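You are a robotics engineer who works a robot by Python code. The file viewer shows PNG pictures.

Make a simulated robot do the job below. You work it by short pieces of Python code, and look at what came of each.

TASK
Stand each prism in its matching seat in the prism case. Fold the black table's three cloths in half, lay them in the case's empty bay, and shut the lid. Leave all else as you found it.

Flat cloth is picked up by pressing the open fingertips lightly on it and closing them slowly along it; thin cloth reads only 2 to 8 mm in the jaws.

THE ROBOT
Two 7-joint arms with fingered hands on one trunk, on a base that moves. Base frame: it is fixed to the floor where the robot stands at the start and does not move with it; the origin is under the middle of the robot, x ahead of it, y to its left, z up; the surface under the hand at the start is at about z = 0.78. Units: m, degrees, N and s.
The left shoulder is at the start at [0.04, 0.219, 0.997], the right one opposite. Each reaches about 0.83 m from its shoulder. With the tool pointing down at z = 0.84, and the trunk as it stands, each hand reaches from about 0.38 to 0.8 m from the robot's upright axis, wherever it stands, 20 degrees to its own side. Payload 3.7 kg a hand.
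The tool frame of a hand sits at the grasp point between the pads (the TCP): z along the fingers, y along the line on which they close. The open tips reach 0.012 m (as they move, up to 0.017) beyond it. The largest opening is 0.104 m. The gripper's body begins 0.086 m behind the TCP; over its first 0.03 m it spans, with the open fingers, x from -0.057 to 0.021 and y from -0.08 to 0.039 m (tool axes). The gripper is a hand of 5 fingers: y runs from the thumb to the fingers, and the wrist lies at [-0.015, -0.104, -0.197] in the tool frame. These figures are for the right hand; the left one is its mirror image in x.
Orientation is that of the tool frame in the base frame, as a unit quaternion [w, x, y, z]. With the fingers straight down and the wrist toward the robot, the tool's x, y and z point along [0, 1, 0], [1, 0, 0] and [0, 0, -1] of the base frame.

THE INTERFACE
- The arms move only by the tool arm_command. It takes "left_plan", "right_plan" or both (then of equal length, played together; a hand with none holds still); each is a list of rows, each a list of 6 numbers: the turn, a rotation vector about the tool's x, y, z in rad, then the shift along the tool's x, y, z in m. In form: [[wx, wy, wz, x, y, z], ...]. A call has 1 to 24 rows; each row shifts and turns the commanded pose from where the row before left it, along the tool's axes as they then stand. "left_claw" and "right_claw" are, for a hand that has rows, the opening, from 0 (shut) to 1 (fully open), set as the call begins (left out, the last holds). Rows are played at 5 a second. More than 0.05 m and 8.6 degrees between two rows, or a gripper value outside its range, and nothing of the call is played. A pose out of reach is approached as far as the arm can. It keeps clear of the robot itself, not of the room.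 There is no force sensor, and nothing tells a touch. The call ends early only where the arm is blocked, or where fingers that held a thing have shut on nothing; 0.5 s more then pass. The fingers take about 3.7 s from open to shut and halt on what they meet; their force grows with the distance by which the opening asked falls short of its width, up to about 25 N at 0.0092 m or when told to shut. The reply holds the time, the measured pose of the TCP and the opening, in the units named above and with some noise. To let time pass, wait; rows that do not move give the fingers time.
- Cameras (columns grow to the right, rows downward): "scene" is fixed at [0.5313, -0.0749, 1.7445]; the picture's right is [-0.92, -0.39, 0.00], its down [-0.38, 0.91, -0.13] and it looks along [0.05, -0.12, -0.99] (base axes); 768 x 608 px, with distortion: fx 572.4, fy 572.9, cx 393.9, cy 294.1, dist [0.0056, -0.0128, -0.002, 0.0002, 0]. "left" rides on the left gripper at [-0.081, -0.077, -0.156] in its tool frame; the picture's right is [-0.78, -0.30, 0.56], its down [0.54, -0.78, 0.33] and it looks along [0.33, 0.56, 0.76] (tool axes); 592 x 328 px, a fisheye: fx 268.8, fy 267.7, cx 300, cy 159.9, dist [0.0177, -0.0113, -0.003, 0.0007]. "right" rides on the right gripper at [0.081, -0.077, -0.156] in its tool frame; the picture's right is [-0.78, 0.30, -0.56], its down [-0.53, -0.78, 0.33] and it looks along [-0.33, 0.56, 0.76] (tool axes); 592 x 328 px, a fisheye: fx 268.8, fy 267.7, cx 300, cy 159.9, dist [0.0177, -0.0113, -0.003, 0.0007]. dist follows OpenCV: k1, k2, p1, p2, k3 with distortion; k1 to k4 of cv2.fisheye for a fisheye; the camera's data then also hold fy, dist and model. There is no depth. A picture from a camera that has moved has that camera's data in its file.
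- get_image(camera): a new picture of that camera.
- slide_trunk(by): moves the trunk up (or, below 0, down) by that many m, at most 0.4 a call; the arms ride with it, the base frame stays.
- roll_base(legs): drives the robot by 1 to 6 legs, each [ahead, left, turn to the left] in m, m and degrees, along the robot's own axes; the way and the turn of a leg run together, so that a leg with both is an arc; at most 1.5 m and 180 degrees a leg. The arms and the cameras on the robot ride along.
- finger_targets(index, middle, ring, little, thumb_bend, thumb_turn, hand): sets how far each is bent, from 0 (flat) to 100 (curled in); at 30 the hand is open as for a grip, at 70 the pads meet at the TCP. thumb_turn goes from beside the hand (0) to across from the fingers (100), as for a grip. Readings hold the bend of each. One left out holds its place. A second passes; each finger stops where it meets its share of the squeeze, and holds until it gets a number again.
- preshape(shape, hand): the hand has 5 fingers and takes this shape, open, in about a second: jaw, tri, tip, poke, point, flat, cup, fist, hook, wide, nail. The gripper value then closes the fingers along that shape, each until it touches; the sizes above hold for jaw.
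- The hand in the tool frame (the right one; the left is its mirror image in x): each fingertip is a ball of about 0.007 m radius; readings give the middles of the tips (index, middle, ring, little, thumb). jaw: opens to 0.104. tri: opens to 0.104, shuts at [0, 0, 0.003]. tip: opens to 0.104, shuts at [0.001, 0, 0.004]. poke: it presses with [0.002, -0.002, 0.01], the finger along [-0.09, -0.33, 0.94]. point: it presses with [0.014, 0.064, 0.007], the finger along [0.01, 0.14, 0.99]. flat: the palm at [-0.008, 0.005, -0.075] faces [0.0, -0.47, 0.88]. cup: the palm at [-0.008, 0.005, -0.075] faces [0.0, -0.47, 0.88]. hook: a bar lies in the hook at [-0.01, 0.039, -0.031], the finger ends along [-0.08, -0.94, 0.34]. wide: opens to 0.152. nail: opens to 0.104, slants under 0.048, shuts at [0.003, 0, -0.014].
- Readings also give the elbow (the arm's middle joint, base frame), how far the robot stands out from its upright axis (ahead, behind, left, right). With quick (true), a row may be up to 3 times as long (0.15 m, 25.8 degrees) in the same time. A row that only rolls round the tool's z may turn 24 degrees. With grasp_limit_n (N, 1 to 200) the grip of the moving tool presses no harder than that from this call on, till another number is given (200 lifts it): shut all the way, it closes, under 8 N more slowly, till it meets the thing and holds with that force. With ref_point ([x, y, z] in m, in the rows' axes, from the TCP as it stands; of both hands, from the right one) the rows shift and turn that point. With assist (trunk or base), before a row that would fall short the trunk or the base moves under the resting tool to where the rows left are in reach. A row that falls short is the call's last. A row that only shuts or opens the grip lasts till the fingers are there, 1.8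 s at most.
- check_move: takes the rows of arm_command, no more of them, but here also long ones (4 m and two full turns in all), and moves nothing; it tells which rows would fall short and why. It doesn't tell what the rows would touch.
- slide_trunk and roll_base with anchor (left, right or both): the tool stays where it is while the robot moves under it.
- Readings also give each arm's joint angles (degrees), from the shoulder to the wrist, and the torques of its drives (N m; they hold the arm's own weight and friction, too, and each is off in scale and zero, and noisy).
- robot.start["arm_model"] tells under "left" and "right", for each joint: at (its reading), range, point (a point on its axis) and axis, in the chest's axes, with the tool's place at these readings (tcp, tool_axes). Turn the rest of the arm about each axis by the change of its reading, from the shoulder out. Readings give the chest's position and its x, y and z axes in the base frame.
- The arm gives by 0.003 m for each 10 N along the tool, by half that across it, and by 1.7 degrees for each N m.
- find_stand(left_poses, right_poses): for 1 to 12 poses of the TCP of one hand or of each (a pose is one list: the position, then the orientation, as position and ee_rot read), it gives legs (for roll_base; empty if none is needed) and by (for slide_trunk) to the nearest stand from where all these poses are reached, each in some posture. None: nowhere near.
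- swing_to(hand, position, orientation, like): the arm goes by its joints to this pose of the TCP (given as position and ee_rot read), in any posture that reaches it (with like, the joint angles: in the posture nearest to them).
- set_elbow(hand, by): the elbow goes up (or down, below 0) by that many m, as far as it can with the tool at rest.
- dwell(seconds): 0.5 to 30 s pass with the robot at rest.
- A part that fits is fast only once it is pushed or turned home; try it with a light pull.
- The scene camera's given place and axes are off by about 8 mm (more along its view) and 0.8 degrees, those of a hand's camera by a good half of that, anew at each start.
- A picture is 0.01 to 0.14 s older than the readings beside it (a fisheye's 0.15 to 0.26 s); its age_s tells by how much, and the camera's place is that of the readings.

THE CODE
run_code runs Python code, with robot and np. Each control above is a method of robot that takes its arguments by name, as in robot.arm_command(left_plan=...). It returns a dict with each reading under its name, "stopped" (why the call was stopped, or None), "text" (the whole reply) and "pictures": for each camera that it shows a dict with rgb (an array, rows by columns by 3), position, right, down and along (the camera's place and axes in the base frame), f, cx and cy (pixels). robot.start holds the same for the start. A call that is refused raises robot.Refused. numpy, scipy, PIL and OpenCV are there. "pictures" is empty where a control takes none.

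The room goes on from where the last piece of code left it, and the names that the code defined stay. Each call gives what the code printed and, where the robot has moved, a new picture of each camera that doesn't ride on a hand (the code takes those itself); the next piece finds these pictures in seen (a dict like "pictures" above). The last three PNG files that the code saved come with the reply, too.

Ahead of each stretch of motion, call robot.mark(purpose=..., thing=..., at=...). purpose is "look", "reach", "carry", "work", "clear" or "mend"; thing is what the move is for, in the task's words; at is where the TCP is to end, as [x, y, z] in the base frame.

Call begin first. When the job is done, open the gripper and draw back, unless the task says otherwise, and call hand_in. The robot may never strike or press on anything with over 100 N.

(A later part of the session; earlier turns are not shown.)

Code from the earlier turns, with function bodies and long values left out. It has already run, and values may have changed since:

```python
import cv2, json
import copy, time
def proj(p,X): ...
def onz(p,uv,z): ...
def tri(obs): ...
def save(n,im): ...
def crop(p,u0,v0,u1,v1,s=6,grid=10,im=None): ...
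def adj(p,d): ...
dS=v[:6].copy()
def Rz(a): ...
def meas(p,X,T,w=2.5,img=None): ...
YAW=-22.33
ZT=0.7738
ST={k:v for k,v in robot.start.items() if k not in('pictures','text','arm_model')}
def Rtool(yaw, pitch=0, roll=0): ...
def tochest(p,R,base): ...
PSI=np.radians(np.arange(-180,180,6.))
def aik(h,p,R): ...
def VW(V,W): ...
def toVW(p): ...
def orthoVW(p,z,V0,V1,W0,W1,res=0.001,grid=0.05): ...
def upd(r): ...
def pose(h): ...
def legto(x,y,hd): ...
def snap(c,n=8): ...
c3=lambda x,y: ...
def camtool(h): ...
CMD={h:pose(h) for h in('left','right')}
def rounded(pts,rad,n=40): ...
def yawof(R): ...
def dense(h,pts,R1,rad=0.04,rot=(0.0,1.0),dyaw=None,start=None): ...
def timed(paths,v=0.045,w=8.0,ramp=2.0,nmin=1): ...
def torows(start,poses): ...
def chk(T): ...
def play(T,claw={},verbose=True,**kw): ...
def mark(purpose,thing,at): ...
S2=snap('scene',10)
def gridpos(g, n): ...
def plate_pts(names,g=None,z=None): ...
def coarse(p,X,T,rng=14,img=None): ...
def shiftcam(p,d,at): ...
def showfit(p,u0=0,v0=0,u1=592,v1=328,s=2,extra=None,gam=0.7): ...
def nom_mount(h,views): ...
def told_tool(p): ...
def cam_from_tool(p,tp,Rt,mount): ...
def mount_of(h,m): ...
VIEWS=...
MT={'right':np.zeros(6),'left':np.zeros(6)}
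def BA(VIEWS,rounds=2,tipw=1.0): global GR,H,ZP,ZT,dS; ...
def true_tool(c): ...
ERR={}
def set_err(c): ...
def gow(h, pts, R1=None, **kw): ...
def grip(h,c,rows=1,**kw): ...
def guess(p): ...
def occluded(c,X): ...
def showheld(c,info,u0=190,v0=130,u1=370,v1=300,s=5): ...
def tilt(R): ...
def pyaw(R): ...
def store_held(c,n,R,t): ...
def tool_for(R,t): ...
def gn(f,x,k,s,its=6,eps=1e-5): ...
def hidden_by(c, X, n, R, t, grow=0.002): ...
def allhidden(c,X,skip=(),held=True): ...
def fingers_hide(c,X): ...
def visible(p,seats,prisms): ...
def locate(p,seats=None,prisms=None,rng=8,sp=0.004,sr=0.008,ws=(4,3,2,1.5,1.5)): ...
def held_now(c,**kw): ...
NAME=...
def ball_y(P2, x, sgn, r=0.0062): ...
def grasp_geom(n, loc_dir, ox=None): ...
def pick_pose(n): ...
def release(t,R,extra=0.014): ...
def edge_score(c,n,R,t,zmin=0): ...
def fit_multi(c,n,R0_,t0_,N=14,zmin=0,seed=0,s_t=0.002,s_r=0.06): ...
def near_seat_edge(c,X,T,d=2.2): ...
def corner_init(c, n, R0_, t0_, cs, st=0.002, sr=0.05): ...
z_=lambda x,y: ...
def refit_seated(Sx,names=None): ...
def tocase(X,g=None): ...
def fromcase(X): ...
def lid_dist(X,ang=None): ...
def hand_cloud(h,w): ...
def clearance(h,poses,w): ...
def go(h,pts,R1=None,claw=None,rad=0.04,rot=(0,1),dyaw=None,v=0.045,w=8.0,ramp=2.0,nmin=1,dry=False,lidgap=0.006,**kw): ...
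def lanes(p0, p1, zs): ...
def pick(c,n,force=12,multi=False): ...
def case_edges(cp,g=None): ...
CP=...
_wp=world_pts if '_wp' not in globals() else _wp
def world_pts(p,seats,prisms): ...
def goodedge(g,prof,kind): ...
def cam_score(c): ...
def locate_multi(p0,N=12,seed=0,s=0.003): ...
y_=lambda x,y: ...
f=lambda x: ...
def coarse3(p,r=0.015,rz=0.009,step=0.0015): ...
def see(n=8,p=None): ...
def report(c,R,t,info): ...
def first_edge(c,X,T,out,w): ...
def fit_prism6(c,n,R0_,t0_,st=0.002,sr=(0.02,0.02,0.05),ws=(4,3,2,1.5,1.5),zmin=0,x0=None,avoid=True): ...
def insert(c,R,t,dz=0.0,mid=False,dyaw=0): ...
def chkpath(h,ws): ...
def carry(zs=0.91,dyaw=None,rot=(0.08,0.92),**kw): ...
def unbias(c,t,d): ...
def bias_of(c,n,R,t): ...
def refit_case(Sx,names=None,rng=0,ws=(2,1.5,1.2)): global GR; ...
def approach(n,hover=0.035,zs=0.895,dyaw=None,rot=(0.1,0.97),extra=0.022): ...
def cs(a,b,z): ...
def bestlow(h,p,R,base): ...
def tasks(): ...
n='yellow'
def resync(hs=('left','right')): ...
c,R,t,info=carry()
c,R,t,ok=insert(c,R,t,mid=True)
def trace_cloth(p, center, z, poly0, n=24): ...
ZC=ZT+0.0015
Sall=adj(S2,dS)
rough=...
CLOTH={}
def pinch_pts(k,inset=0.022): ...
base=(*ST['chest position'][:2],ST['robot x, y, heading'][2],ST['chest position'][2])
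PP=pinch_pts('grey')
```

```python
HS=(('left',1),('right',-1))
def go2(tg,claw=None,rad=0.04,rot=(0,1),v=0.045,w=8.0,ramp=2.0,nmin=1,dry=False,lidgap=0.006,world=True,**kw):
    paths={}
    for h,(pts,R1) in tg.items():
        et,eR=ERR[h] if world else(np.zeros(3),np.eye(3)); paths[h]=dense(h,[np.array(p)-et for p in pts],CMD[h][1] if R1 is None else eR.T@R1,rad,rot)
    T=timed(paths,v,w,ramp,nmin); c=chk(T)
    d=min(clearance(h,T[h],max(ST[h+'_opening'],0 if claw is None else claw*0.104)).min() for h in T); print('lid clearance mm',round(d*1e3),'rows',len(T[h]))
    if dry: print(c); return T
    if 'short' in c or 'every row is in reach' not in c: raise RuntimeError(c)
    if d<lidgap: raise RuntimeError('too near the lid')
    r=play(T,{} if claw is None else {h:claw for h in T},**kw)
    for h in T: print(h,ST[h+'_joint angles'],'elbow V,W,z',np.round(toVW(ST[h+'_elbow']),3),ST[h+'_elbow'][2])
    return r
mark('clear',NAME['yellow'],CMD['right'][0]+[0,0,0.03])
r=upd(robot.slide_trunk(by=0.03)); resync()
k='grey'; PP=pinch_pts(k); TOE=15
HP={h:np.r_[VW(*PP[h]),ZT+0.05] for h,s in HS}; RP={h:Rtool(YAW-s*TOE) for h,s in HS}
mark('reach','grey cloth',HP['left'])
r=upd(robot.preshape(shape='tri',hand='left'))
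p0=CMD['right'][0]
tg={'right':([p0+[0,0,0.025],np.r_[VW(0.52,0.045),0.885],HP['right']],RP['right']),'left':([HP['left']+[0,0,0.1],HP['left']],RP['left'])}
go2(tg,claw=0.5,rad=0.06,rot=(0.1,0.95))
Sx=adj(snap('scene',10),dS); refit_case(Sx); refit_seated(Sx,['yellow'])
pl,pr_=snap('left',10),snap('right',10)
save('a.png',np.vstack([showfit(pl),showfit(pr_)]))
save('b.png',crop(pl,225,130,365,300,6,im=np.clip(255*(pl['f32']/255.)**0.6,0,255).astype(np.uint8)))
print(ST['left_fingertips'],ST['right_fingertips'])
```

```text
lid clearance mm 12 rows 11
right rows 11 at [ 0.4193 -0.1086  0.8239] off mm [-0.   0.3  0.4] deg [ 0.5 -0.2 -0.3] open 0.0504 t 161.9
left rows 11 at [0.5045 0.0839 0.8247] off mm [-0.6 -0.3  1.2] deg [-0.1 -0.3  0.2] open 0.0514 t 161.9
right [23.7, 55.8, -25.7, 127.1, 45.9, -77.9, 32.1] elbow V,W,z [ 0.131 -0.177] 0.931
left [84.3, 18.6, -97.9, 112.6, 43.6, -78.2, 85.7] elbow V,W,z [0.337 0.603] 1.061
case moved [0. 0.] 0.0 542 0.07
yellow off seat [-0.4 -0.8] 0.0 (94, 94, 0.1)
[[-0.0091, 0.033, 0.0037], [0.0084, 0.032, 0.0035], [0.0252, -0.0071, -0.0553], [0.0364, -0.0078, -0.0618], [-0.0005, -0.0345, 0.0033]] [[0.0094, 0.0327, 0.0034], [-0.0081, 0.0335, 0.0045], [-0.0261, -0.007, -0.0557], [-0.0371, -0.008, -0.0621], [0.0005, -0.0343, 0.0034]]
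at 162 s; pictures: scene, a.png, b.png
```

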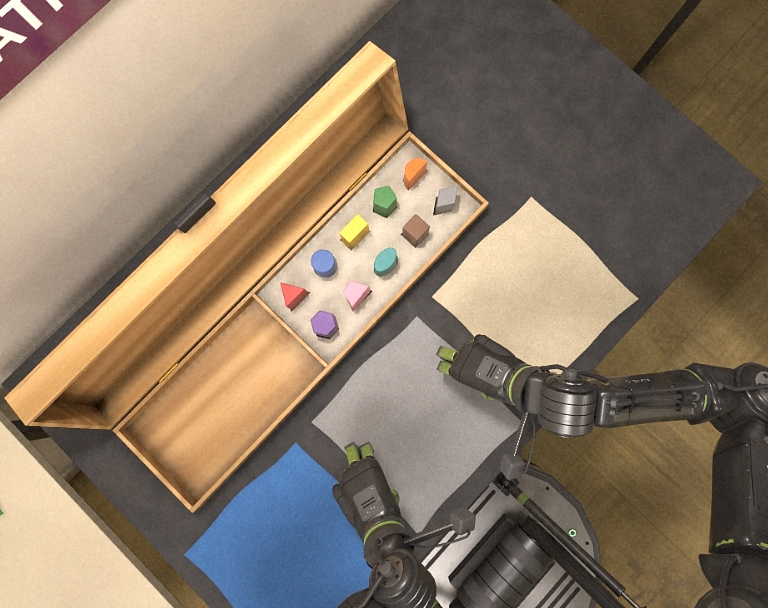

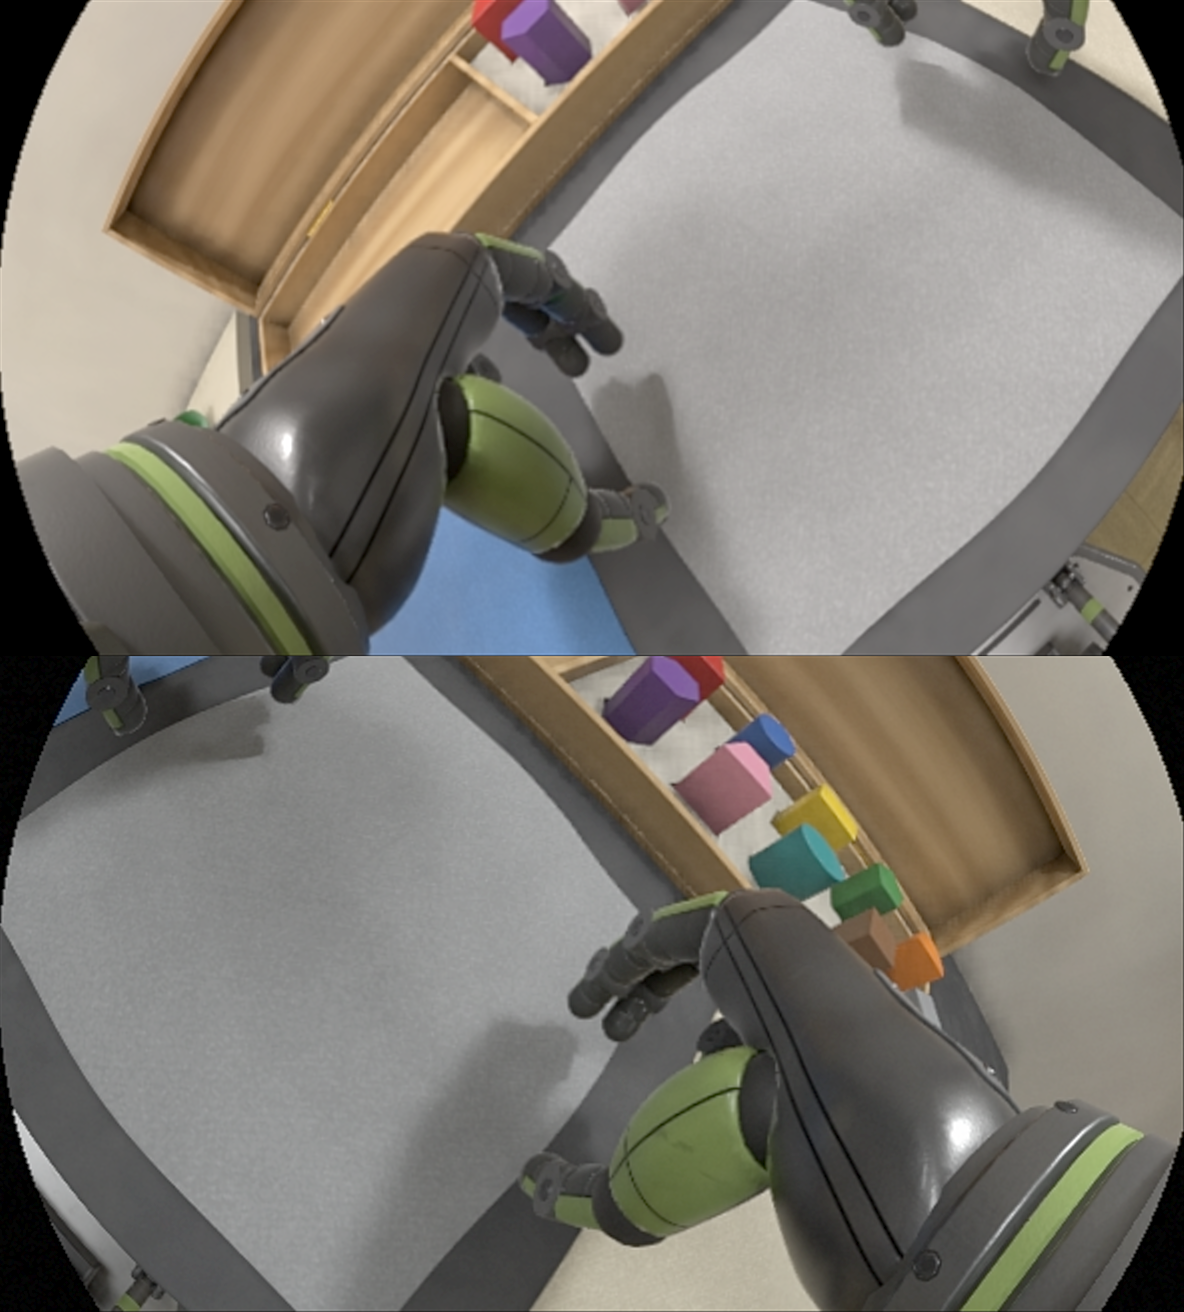

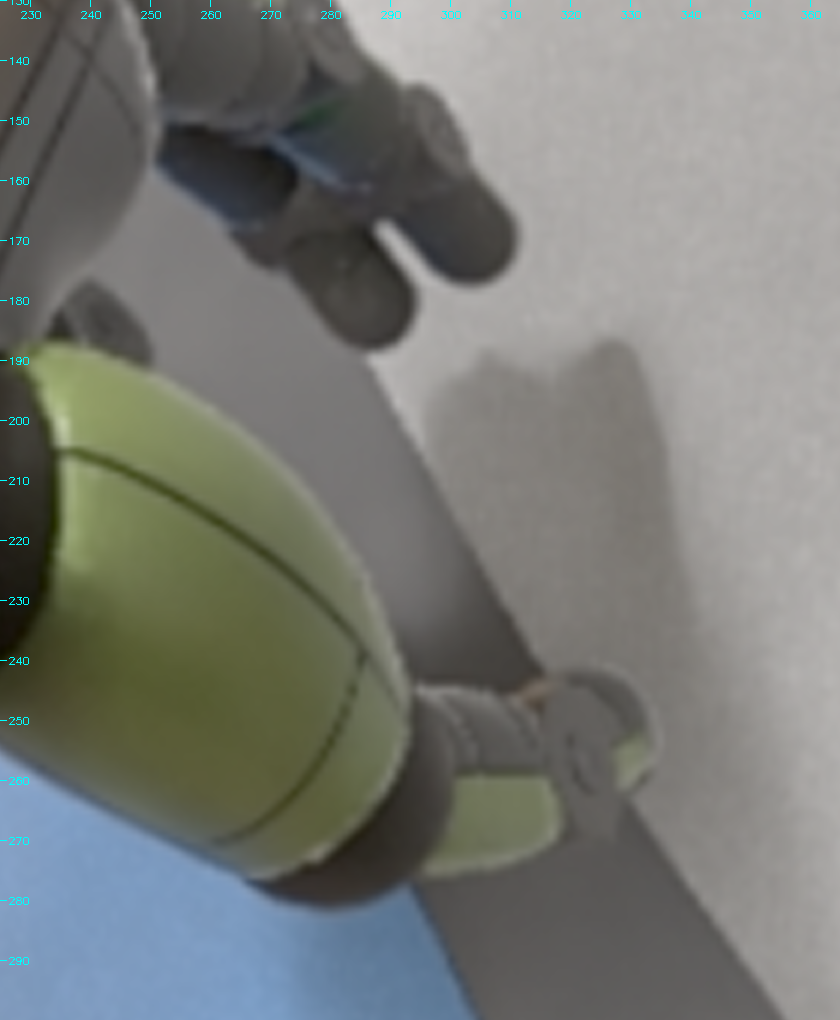

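```python
FLAT=['grey','blue','beige']
def cloth_edges():
    X=[];T=[]
    for k in FLAT:
        for e in CLOTH[k]:
            t=np.gradient(e,axis=0); ok=~np.isnan(t[:,0])&~np.isnan(e[:,0]); X.append(e[ok]); T.append(t[ok]/np.linalg.norm(t[ok],axis=1,keepdims=True))
    return (np.vstack(X),np.vstack(T)) if X else (np.zeros((0,3)),np.zeros((0,3)))
def hide_by_case(c,X):
    o=tocase(c['position']); D=tocase(X)-o; hid=np.zeros(len(X),bool)
    for a in(CP[0],CP[0]+CP[4]):
        tt=(a-o[0])/np.where(np.abs(D[:,0])<1e-9,1e-9,D[:,0]); q=o+D*tt[:,None]; hid|=(tt>0)&(tt<0.985)&(q[:,2]<CP[7]+0.001)&(q[:,1]>CP[2])&(q[:,1]<CP[3])
    return hid
def world_pts(p,seats,prisms):
    X,T,k=_wp(p,seats,prisms); A,B=case_edges(CP); C_,D_=cloth_edges(); X,T,k=np.vstack([X,A,C_]),np.vstack([T,B,D_]),np.r_[k,np.full(len(A)+len(C_),2)]
    ok=~hide_by_case(p,X); return X[ok],T[ok],k[ok]
def handmask(c):
    h=c['name']; cc=cam_from_tool(c,np.zeros(3),np.eye(3),mount_of(h,MT[h])); tips=proj(cc,np.array(c['ST'][h+'_fingertips'])); M=np.zeros((328,592),np.uint8)
    m=(lambda q:np.array(q,float)) if h=='right' else (lambda q:np.array(q,float)*[-1,1]+[600,-5]); I=lambda q:tuple(int(x) for x in np.round(q)); sx=np.array([1 if h=='right' else -1,1])
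    cv2.fillPoly(M,[np.round(m([[600,335],[600,235],[520,215],[390,108],[350,116],[346,150],[360,186],[335,198],[310,222],[296,255],[294,292],[330,298],[388,270],[410,335]])).astype(np.int32)],1)
    tt=tips[4]; cv2.circle(M,I(tt),15,1,-1); k=tt+sx*[4,12]; cv2.line(M,I(tt),I(k),1,26); cv2.line(M,I(k),I(m((312,266))),1,34)
    for i,b in((0,(345,132)),(1,(352,155))):
        k=(tips[i]+m(b))/2+sx*[-6,-9]; cv2.line(M,I(tips[i]),I(k),1,26); cv2.line(M,I(k),I(m(b)),1,30)
    cv2.circle(M,I(m((358,190))),14,1,-1); return M
def occluded(c,X):
    if c['name']=='scene': return np.zeros(len(X),bool)
    uv=proj(c,X); return handmask(c)[np.clip(np.round(uv[:,1]).astype(int),0,327),np.clip(np.round(uv[:,0]).astype(int),0,591)]>0
fingers_hide=lambda c,X:np.zeros(len(X),bool)
def see(n=8,p=None,h='right'):
    p=snap(h,n) if p is None else p; g=guess(p); out=[]
    for d in [np.zeros(3)]+coarse3(g):
        c,x=locate(adj(g,np.r_[d,0,0,0]),rng=0,ws=(4,3,2,1.5,1.2),sp=0.006,sr=0.008); out.append((cam_score(c),c))
    out.sort(key=lambda o:-o[0]); c=out[0][1]; c['score']=out[0][0]; print(p['name'],'scores',np.round([o[0] for o in out],2),c['fit']); set_err(c); return c
cl,cr=see(p=pl),see(p=pr_); save('a.png',np.vstack([showfit(cl),showfit(cr)]))
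for h,c,o,uvs in(('left',cl,cr,{4:((323.5,251.5),(63.3,28.8)),0:((303.3,169.3),(143.3,14.8))}),('right',cr,cl,{4:((271.5,260),(524.3,27.3)),0:((292.5,172),(444.3,16.3))})):
    tp,Rt=true_tool(c)
    for i,(a,b) in uvs.items():
        X=tp+Rt@ST[h+'_fingertips'][i]; Y,e=tri([(c,a),(o,b)]); print(h,i,'own px',np.round(proj(c,X)-a,1),'other px',np.round(proj(o,X)-b,1),'tri-model mm',np.round((Y-X)*1e3,1),np.round(e,1).ravel())
```

```text
left scores [0.81 0.81 0.81 0.81 0.81] (343, 350, 370, 0.24)
err mm [-10.3   1.5  -3. ] deg [-0.17  0.42 -0.07]
right scores [0.73 0.73 0.73 0.73 0.2 ] (718, 745, 803, 0.27)
err mm [-3.  -1.5 -3.9] deg [ 0.08  0.33 -0.92]
left 4 own px [0.8 2.6] other px [-4.  -1.6] tri-model mm [ 4.1 -0.1 -5.3] [ 0.  0.  0. -0.]
left 0 own px [ 0.2 -0.8] other px [-2.2 -1.2] tri-model mm [ 4.3  0.1 -5. ] [-0.4 -0.4 -0.4  0.4]
right 4 own px [-0.6  0.4] other px [-0.4 -0.7] tri-model mm [ 0.1 -0.6 -0.9] [-0.5  0.6 -0.5 -0.4]
right 0 own px [-0.4  0.2] other px [ 1.5 -1.9] tri-model mm [ 2.9 -2.6 -4.8] [-0.2  0.2 -0.2 -0.2]
at 162 s; pictures: a.png
```

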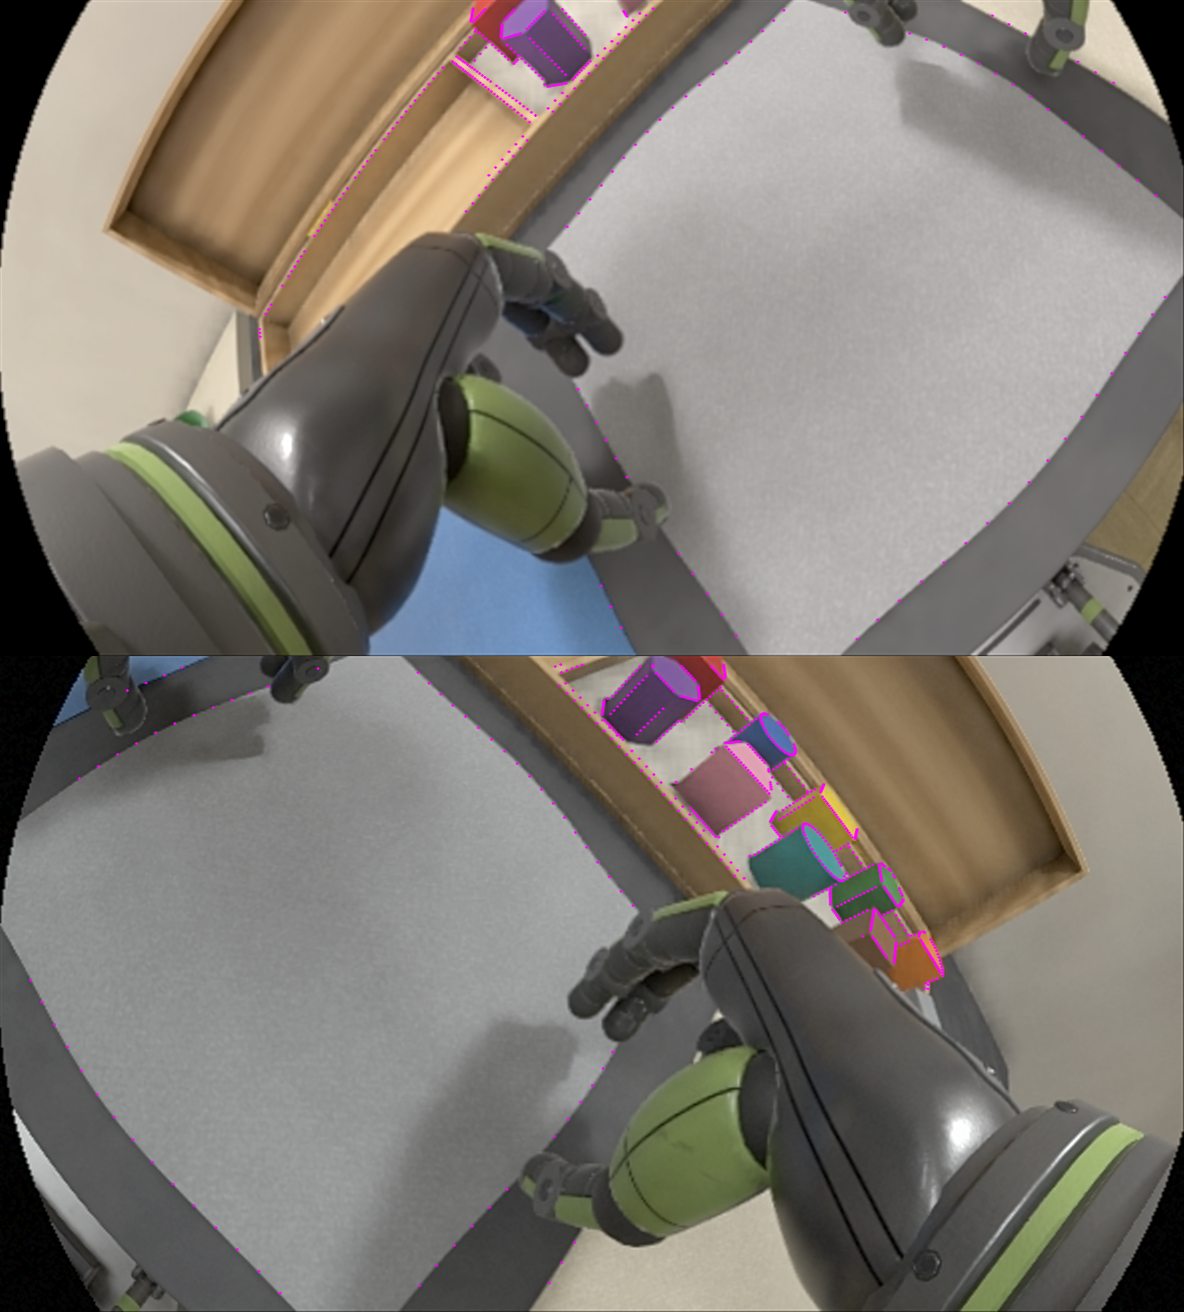

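```python
save('a.png',np.hstack([crop(pr_,40,0,175,50,5,im=np.clip(255*(pr_['f32']/255.)**0.6,0,255).astype(np.uint8)),crop(pl,415,0,550,50,5,im=np.clip(255*(pl['f32']/255.)**0.8,0,255).astype(np.uint8))]))
o=crop(pr_,40,0,175,50,10,im=np.clip(255*(pr_['f32']/255.)**0.6,0,255).astype(np.uint8)); o2=crop(pl,415,0,550,50,10,im=np.clip(255*(pl['f32']/255.)**0.8,0,255).astype(np.uint8))
for h,c,oc,im,u0 in(('left',cl,cr,o,40),('right',cr,cl,o2,415)):
    tp,Rt=true_tool(c)
    for i in(0,1,4):
        X=tp+Rt@ST[h+'_fingertips'][i]; uv=(proj(oc,X)-[u0,0])*10; cv2.circle(im,tuple(np.round(uv).astype(int)),int(0.007/np.linalg.norm(X-oc['position'])*269*10),(255,0,255),1)
save('a.png',np.vstack([o,o2]))
o=crop(Sx,320,325,500,525,6)
for h,c in(('left',cl),('right',cr)):
    tp,Rt=true_tool(c)
    for i in(0,1,4): X=tp+Rt@ST[h+'_fingertips'][i]; uv=(proj(Sx,X)-[320,325])*6; cv2.circle(o,tuple(np.round(uv).astype(int)),int(0.007/0.93*572*6),(255,0,255),1)
save('b.png',o)
```

```text
at 162 s; pictures: a.png, b.png
```

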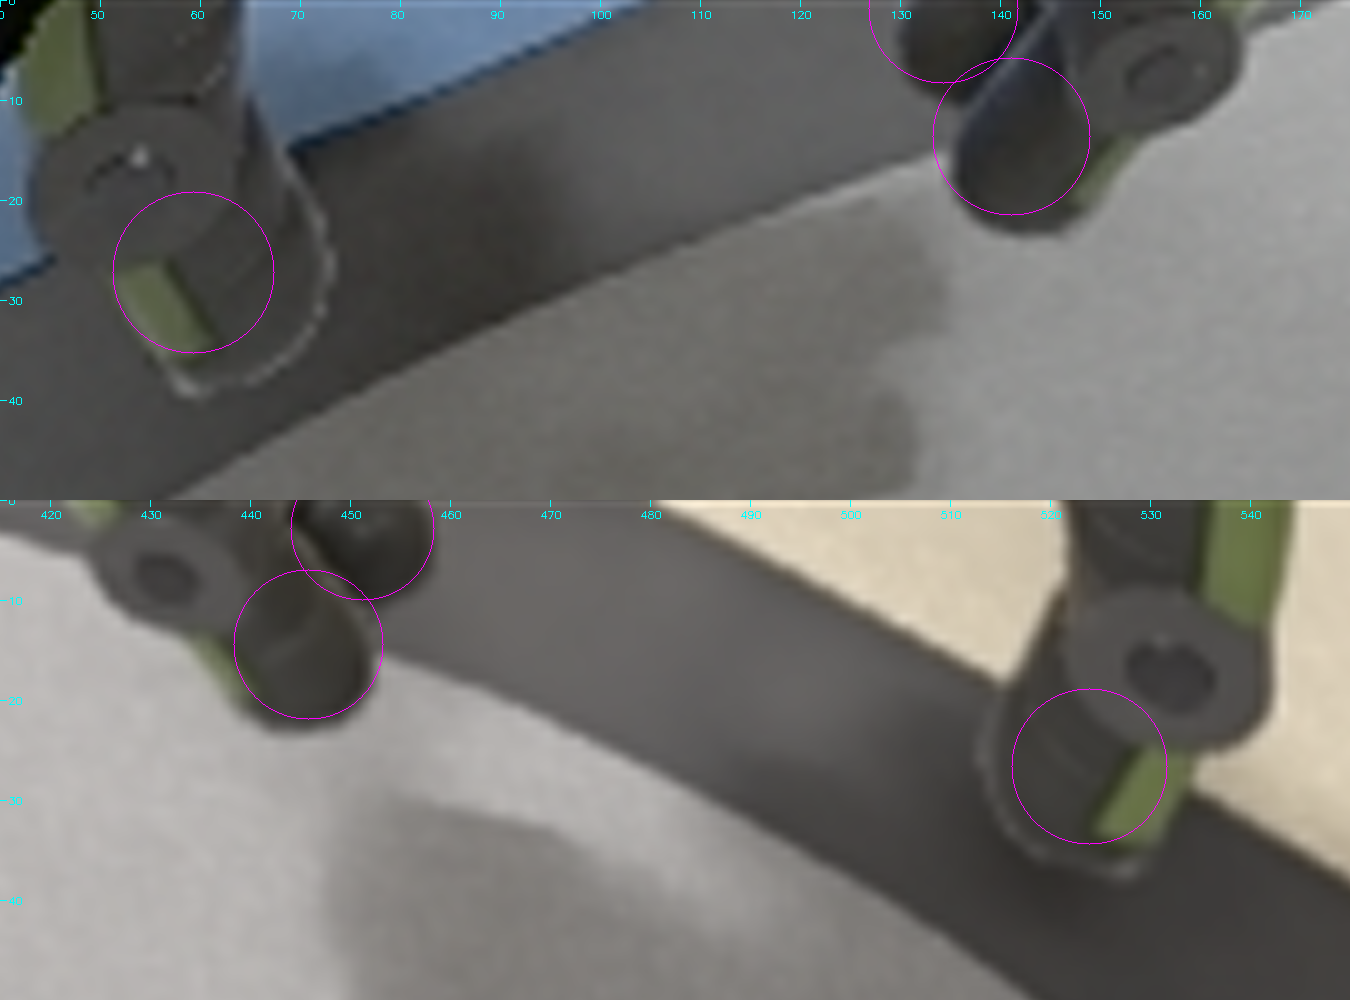

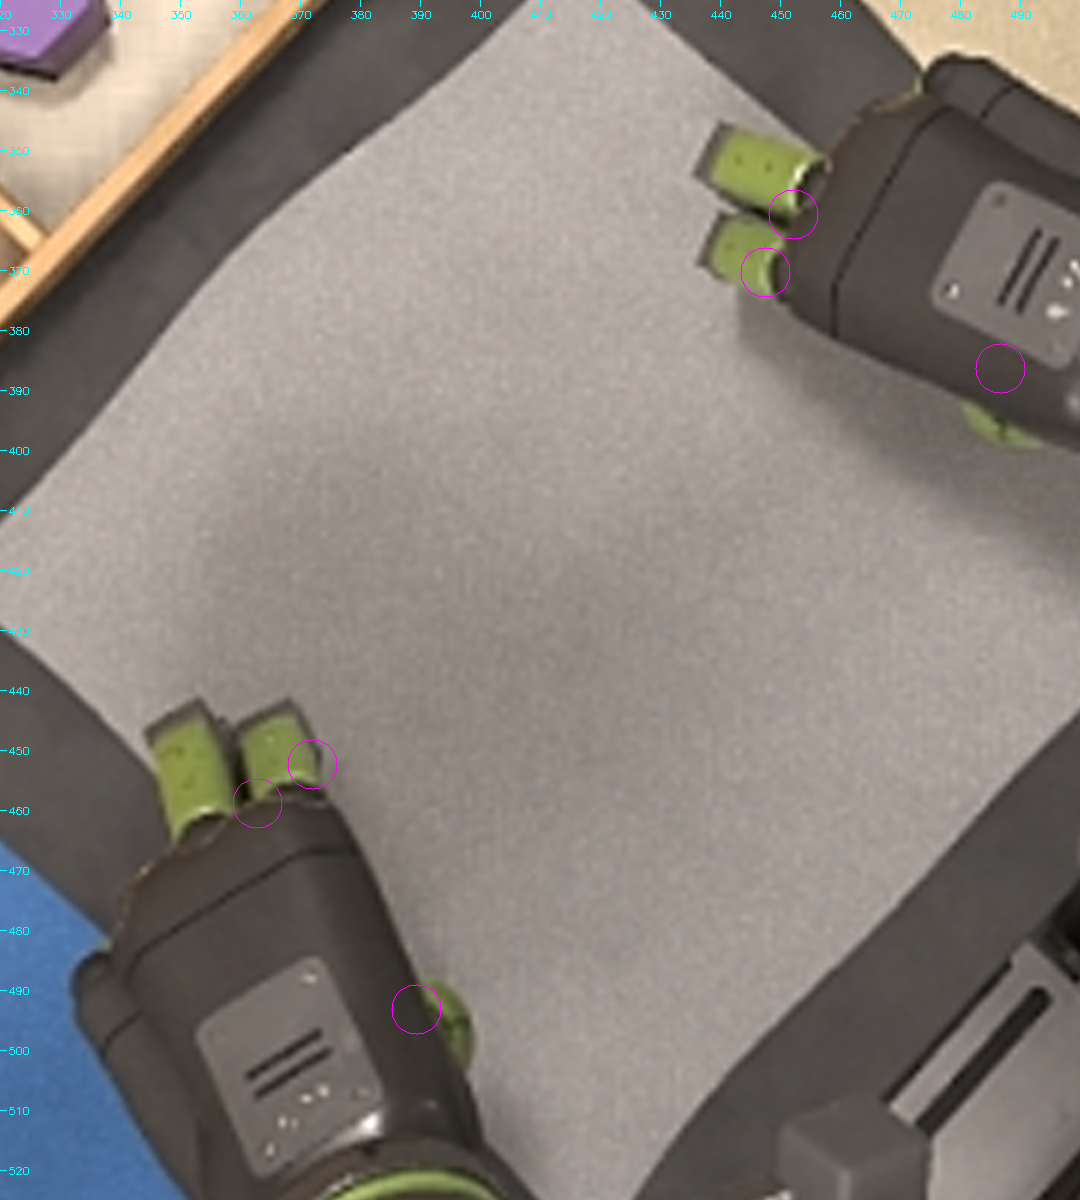

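```python
OB={'left':[(cl,0,(303.3,169.3),1),(cl,1,(286.5,180.7),1),(cl,4,(323.5,251.5),0.5),(cr,0,(142.7,15.8),1),(cr,4,(62.5,28.5),0.6)],
    'right':[(cr,0,(292.5,172),1),(cr,4,(271.5,260),0.5),(cl,0,(444.7,16),1),(cl,1,(451.3,3.3),1),(cl,4,(523.2,27.5),0.6)]}
for h,c in(('left',cl),('right',cr)):
    tp,Rt=true_tool(c); f=lambda d:np.r_[np.concatenate([(proj(o,tp+Rt@(d+ST[h+'_fingertips'][i]))-uv)*w for o,i,uv,w in OB[h]])/0.6,d/(0.005 if h=='left' else 0.0015)]
    d,Cv=gn(f,np.zeros(3),0,1); print(h,np.round(d*1e3,1),np.round(np.sqrt(np.diag(Cv))*1e3,1),np.round(f(d),1)); MT[h][:3]-=d; set_err(c)
ZPIN=ZT+0.0015+0.0105-0.0010
def pin_pose(k,h,s): return np.r_[VW(*pinch_pts(k,0.025)[h]),ZPIN]+Rtool(YAW-s*TOE)@[0,0.0005,0]
off0={h:pose(h)[0]-CMD[h][0] for h,s in HS}; tq0={h:np.array(ST[h+'_joint torques']) for h,s in HS}
tg={h:([pin_pose(k,h,s)+[0,0,0.02],pin_pose(k,h,s)],RP[h]) for h,s in HS}
mark('reach','grey cloth',pin_pose(k,'left',1))
go2(tg,rad=0.012,v=lambda u:np.where(u<0.7,0.02,0.005),ramp=1.2,rot=(0,0.5))
for h,s in HS: print(h,np.array(ST[h+'_joint torques'])-tq0[h],[ST[h+'_fingertips'][i] for i in(0,1,4)])
E0=copy.deepcopy(ERR); cl,cr=see(h='left'),see(h='right'); print(true_tool(cl)[0][2]-ZT,true_tool(cr)[0][2]-ZT); ERR.update(E0)
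save('a.png',np.hstack([showfit(cl,220,130,380,300,4),showfit(cr,220,130,380,300,4)])); save('b.png',np.vstack([showfit(cl),showfit(cr)]))
```

```text
left [2.3 3.  4.8] [0.6 0.5 0.9] [ 0.  -0.6  0.6  0.6 -0.   0.3 -0.1 -0.6  0.3  0.1  0.5  0.6  1. ]
err mm [-6.5  1.5 -7.8] deg [-0.17  0.42 -0.07]
right [-0.3  0.8  1.2] [0.6 0.4 0.7] [-1.   0.2 -0.6 -0.3  1.1 -1.6 -1.   0.3 -0.2 -0.3 -0.2  0.5  0.8]
err mm [-2.3 -2.  -5.1] deg [ 0.08  0.33 -0.92]
lid clearance mm 277 rows 5
left rows 5 at [0.5104 0.0791 0.7951] off mm [-0.7 -0.5  2.9] deg [-0.4 -0.1  0.1] open 0.0517 t 163.2
right rows 5 at [ 0.4242 -0.1038  0.7933] off mm [0.8 0.4 3.7] deg [ 0.3 -0.1 -0.2] open 0.0508 t 163.2
left [80.8, 17.8, -99.8, 109.1, 39.6, -75.5, 85.5] elbow V,W,z [0.336 0.598] 1.0419
right [20.6, 54.0, -28.0, 124.7, 41.6, -73.5, 30.7] elbow V,W,z [ 0.125 -0.171] 0.9191
left [-1.43 -0.97 -0.92 -0.08  0.29  0.13  0.01] [[-0.0091, 0.033, 0.0037], [0.0084, 0.032, 0.0035], [-0.0005, -0.0345, 0.0033]]
right [-1.89 -0.48 -1.92 -0.98  0.17 -0.36 -0.12] [[0.0094, 0.0327, 0.0034], [-0.0083, 0.0321, 0.0044], [0.0005, -0.0343, 0.0034]]
left scores [0.69 0.69 0.69 0.69 0.68] (234, 250, 285, 0.26)
err mm [-6.3  1.  -3.8] deg [-0.26  1.55 -0.09]
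right scores [0.76 0.76 0.76 0.76 0.76] (705, 721, 751, 0.26)
err mm [-1.4 -2.  -2.4] deg [-0.23  0.5  -0.84]
0.015013388461094679 0.013695815982138648
at 163 s; pictures: scene, a.png, b.png
```

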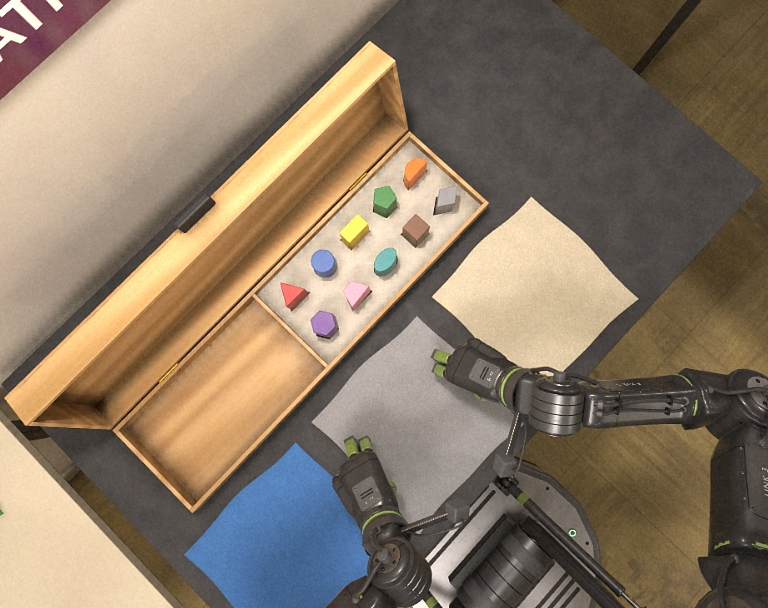

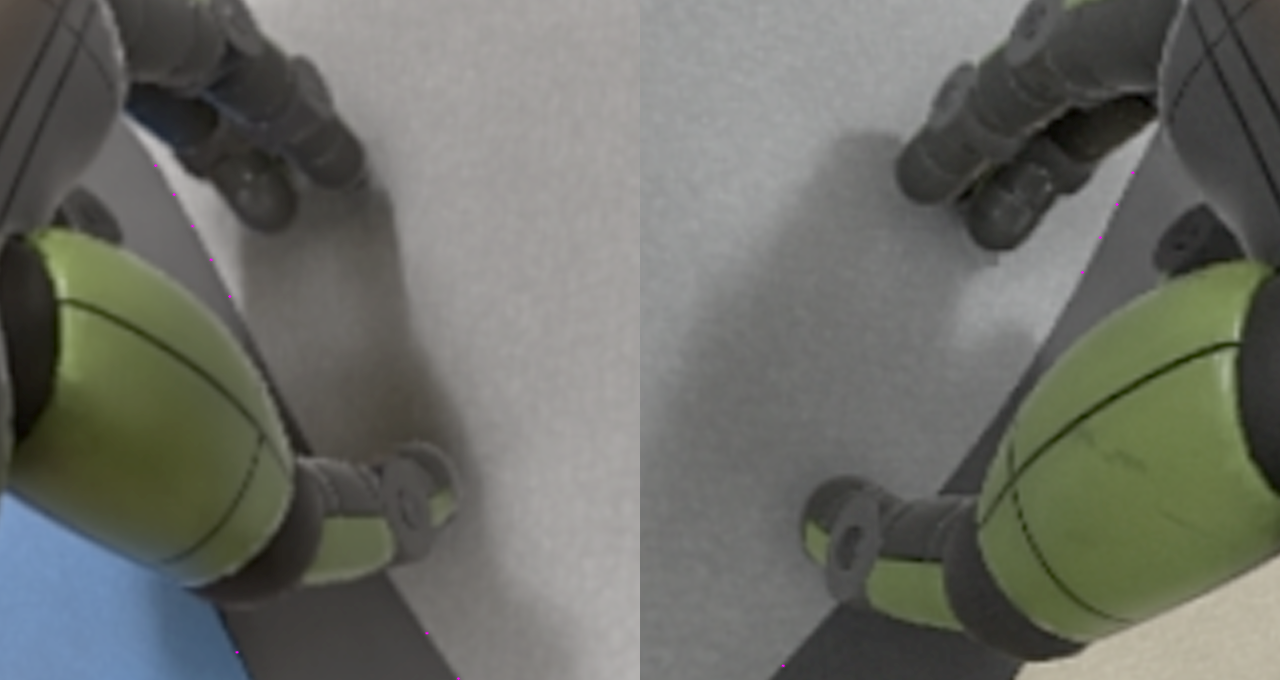

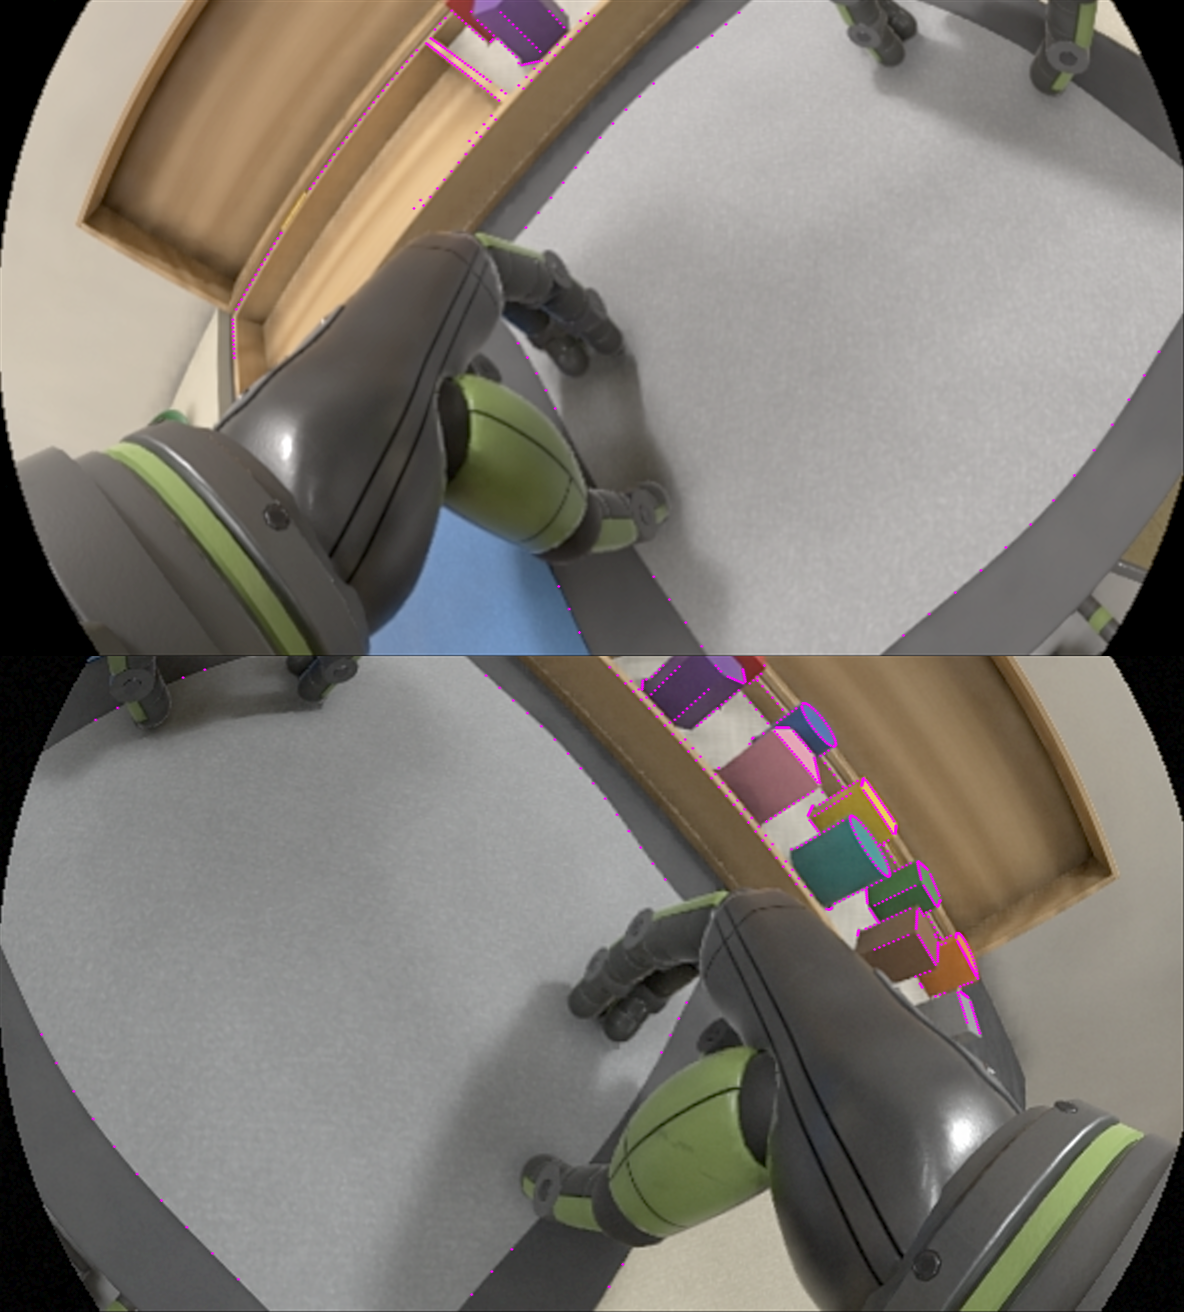

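```python
def rows2(d,n,claw=None,**kw):
    T={h:[(CMD[h][0]+np.array(d[h])*min(1,(i+1)/1),CMD[h][1]) for i in range(n)] for h in d}
    return play(T,{} if claw is None else{h:claw for h in d},**kw)
def tipinfo():
    for h,s in HS: print(h,'open',ST[h+'_opening'],[ST[h+'_fingertips'][i] for i in(0,1,4)],'off',np.round((pose(h)[0]-CMD[h][0])*1e3,1))
def both(n=6):
    pl,pr_=snap('left',n),snap('right',n); save('b.png',np.vstack([showfit(pl),showfit(pr_)])); return pl,pr_
mark('work','grey cloth',pin_pose(k,'left',1))
rows2({'left':[0,0,-0.0015],'right':[0,0,-0.0003]},12,claw=0,grasp_limit_n=7.5); tipinfo()
pl,pr_=both(); save('a.png',np.hstack([showfit(pl,220,130,380,300,4),showfit(pr_,220,130,380,300,4)]))
```

```text
STOPPED stopped in row 12 (left hand): the held thing left the tool; the commanded pose is now the measured one time_s: 166.3
left_position: [0.5109, 0.0784, 0.7956]
left_ee_rot: [0.005, 0.896, 0.445, 0.002]
left_opening: 0.0063
left_shape: tri
left_bend: [67.0, 63.0, 95.0, 96.0, 69.0, 100.0]
left_fingertips: [[-0.0076, 0.0105, 0.0039], [0.0089, 0.0157, 0.0033], [0.0252, -0.0071, -0.0553], [0.0364, -0.0078, -0.0618], [0.001, -0.0096, 0.0038]]
left_joint angles: [80.8, 17.8, -99.7, 109.1, 39.5, -75.4, 85.5]
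left_joint torques: [14.99, 1.61, 4.12, 0.28, -0.72, 0.2, -0.12]
left_elbow: [0.538, 0.426, 1.041]
right_position: [0.4254, -0.1048, 0.7931]
right_ee_rot: [0.004, 0.747, 0.665, 0.008]
right_opening: 0
left rows 12 at [0.5109 0.0784 0.7956] off mm [-0.2 -1.2  4.9] deg [-0.6 -0.   0.1] open 0.0063 t 166.3
right rows 12 at [ 0.4254 -0.1048  0.7931] off mm [ 2.  -0.6  3.8] deg [ 0.3 -0.7 -0.2] open 0.0115 t 166.3
time_s: 166.3
left_position: [0.5109, 0.0784, 0.7956]
left_ee_rot: [0.005, 0.896, 0.445, 0.002]
left_opening: 0.0063
left_shape: tri
left_bend: [67.0, 63.0, 95.0, 96.0, 69.0, 100.0]
left_fingertips: [[-0.0076, 0.0105, 0.0039], [0.0089, 0.0157, 0.0033], [0.0252, -0.0071, -0.0553], [0.0364, -0.0078, -0.0618], [0.001, -0.0096, 0.0038]]
left_joint angles: [80.8, 17.8, -99.7, 109.1, 39.5, -75.4, 85.5]
left_joint torques: [14.99, 1.61, 4.12, 0.28, -0.72, 0.2, -0.12]
left_elbow: [0.538, 0.426, 1.041]
right_position: [0.4254, -0.1048, 0.7931]
right_ee_rot: [0.004, 0.747, 0.665, 0.008]
right_opening: 0.0115
right_shape: tri
right_bend: [69.0, 72.0, 100.0, 100.0, 64.0, 100.0]
right_fingertips: [[0.0078, 0.0103, 0.0037], [-0.0093, 0.0027, 0.0009], [-0.0247, -0.0053, -0.065], [-0.0371, -0.005, -0.0692], [0.0003, -0.0104, 0.0009]]
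right_joint angles: [20.3, 54.1, -27.7, 124.8, 41.3, -72.8, 30.7]
right_joint torques: [8.15, 6.33, 4.5, 2.47, -0.29, 0.51, -0.03]
right_elbow: [0.0489, -0.206, 0.9189]
left joints allow a turn about the tool's z of: [210.0, -110.0]
right joints allow a turn about the tool's z of: [60.0, -210.0]
trunk travel left (down, up): [-0.331, 0.14]
robot x, y, heading: [0.1081, 0.2783, -21.8]
stands out: [0.5, 0.38, 0.35, 0.55]
chest position: [0.1089, 0.2757, 1.0935]
chest axes: [[0.9288, -0.3706, -0.0009], [0.3706, 0.9288, 0.0013], [0.0004, -0.0015, 1.0]]
stopped in row 12 (left hand): the held thing left the tool; the commanded pose is now the measured one
Traceback (most recent call last):
  File "code74", line 10, in <module>
    rows2({'left':[0,0,-0.0015],'right':[0,0,-0.0003]},12,claw=0,grasp_limit_n=7.5); tipinfo()
    ~~~~~^^^^^^^^^^^^^^^^^^^^^^^^^^^^^^^^^^^^^^^^^^^^^^^^^^^^^^^^^^^^^^^^^^^^^^^^^^
  File "code74", line 4, in rows2
    return play(T,{} if claw is None else{h:claw for h in d},**kw)
  File "code17", line 54, in play
    if r['stopped'] or bad: print(r['text']); raise RuntimeError('move fell short')
                                              ^^^^^^^^^^^^^^^^^^^^^^^^^^^^^^^^^^^^^
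RuntimeError: move fell short
at 166 s; pictures: scene
```

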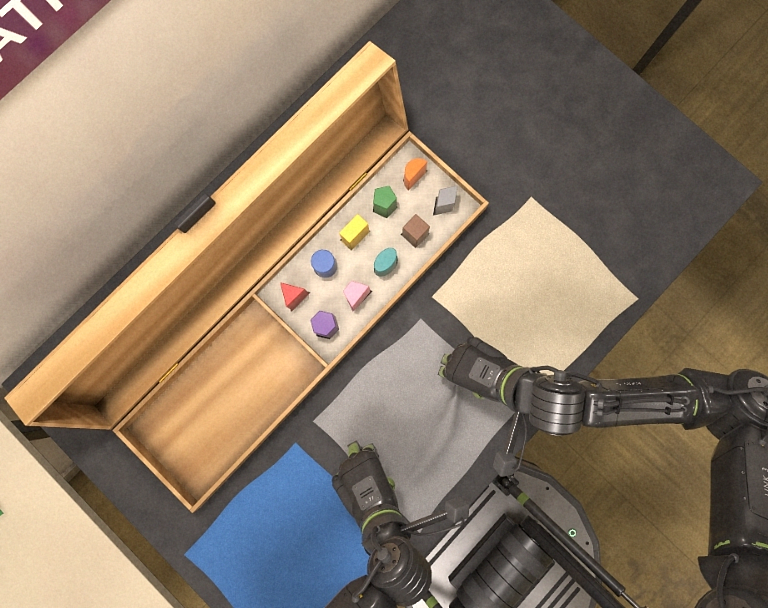

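```python
Eold=copy.deepcopy(ERR); 
for h,s in HS: CMD[h]=pose(h)
pl,pr_=both(8); save('a.png',np.hstack([showfit(pl,220,110,420,300,4),showfit(pr_,180,110,380,300,4)]))
Sx=adj(snap('scene',8),dS); save('c.png',orthoVW(Sx,ZC,0.25,0.62,-0.05,0.4,0.0005,0.05))
```

```text
at 166 s; pictures: b.png, a.png, c.png
```

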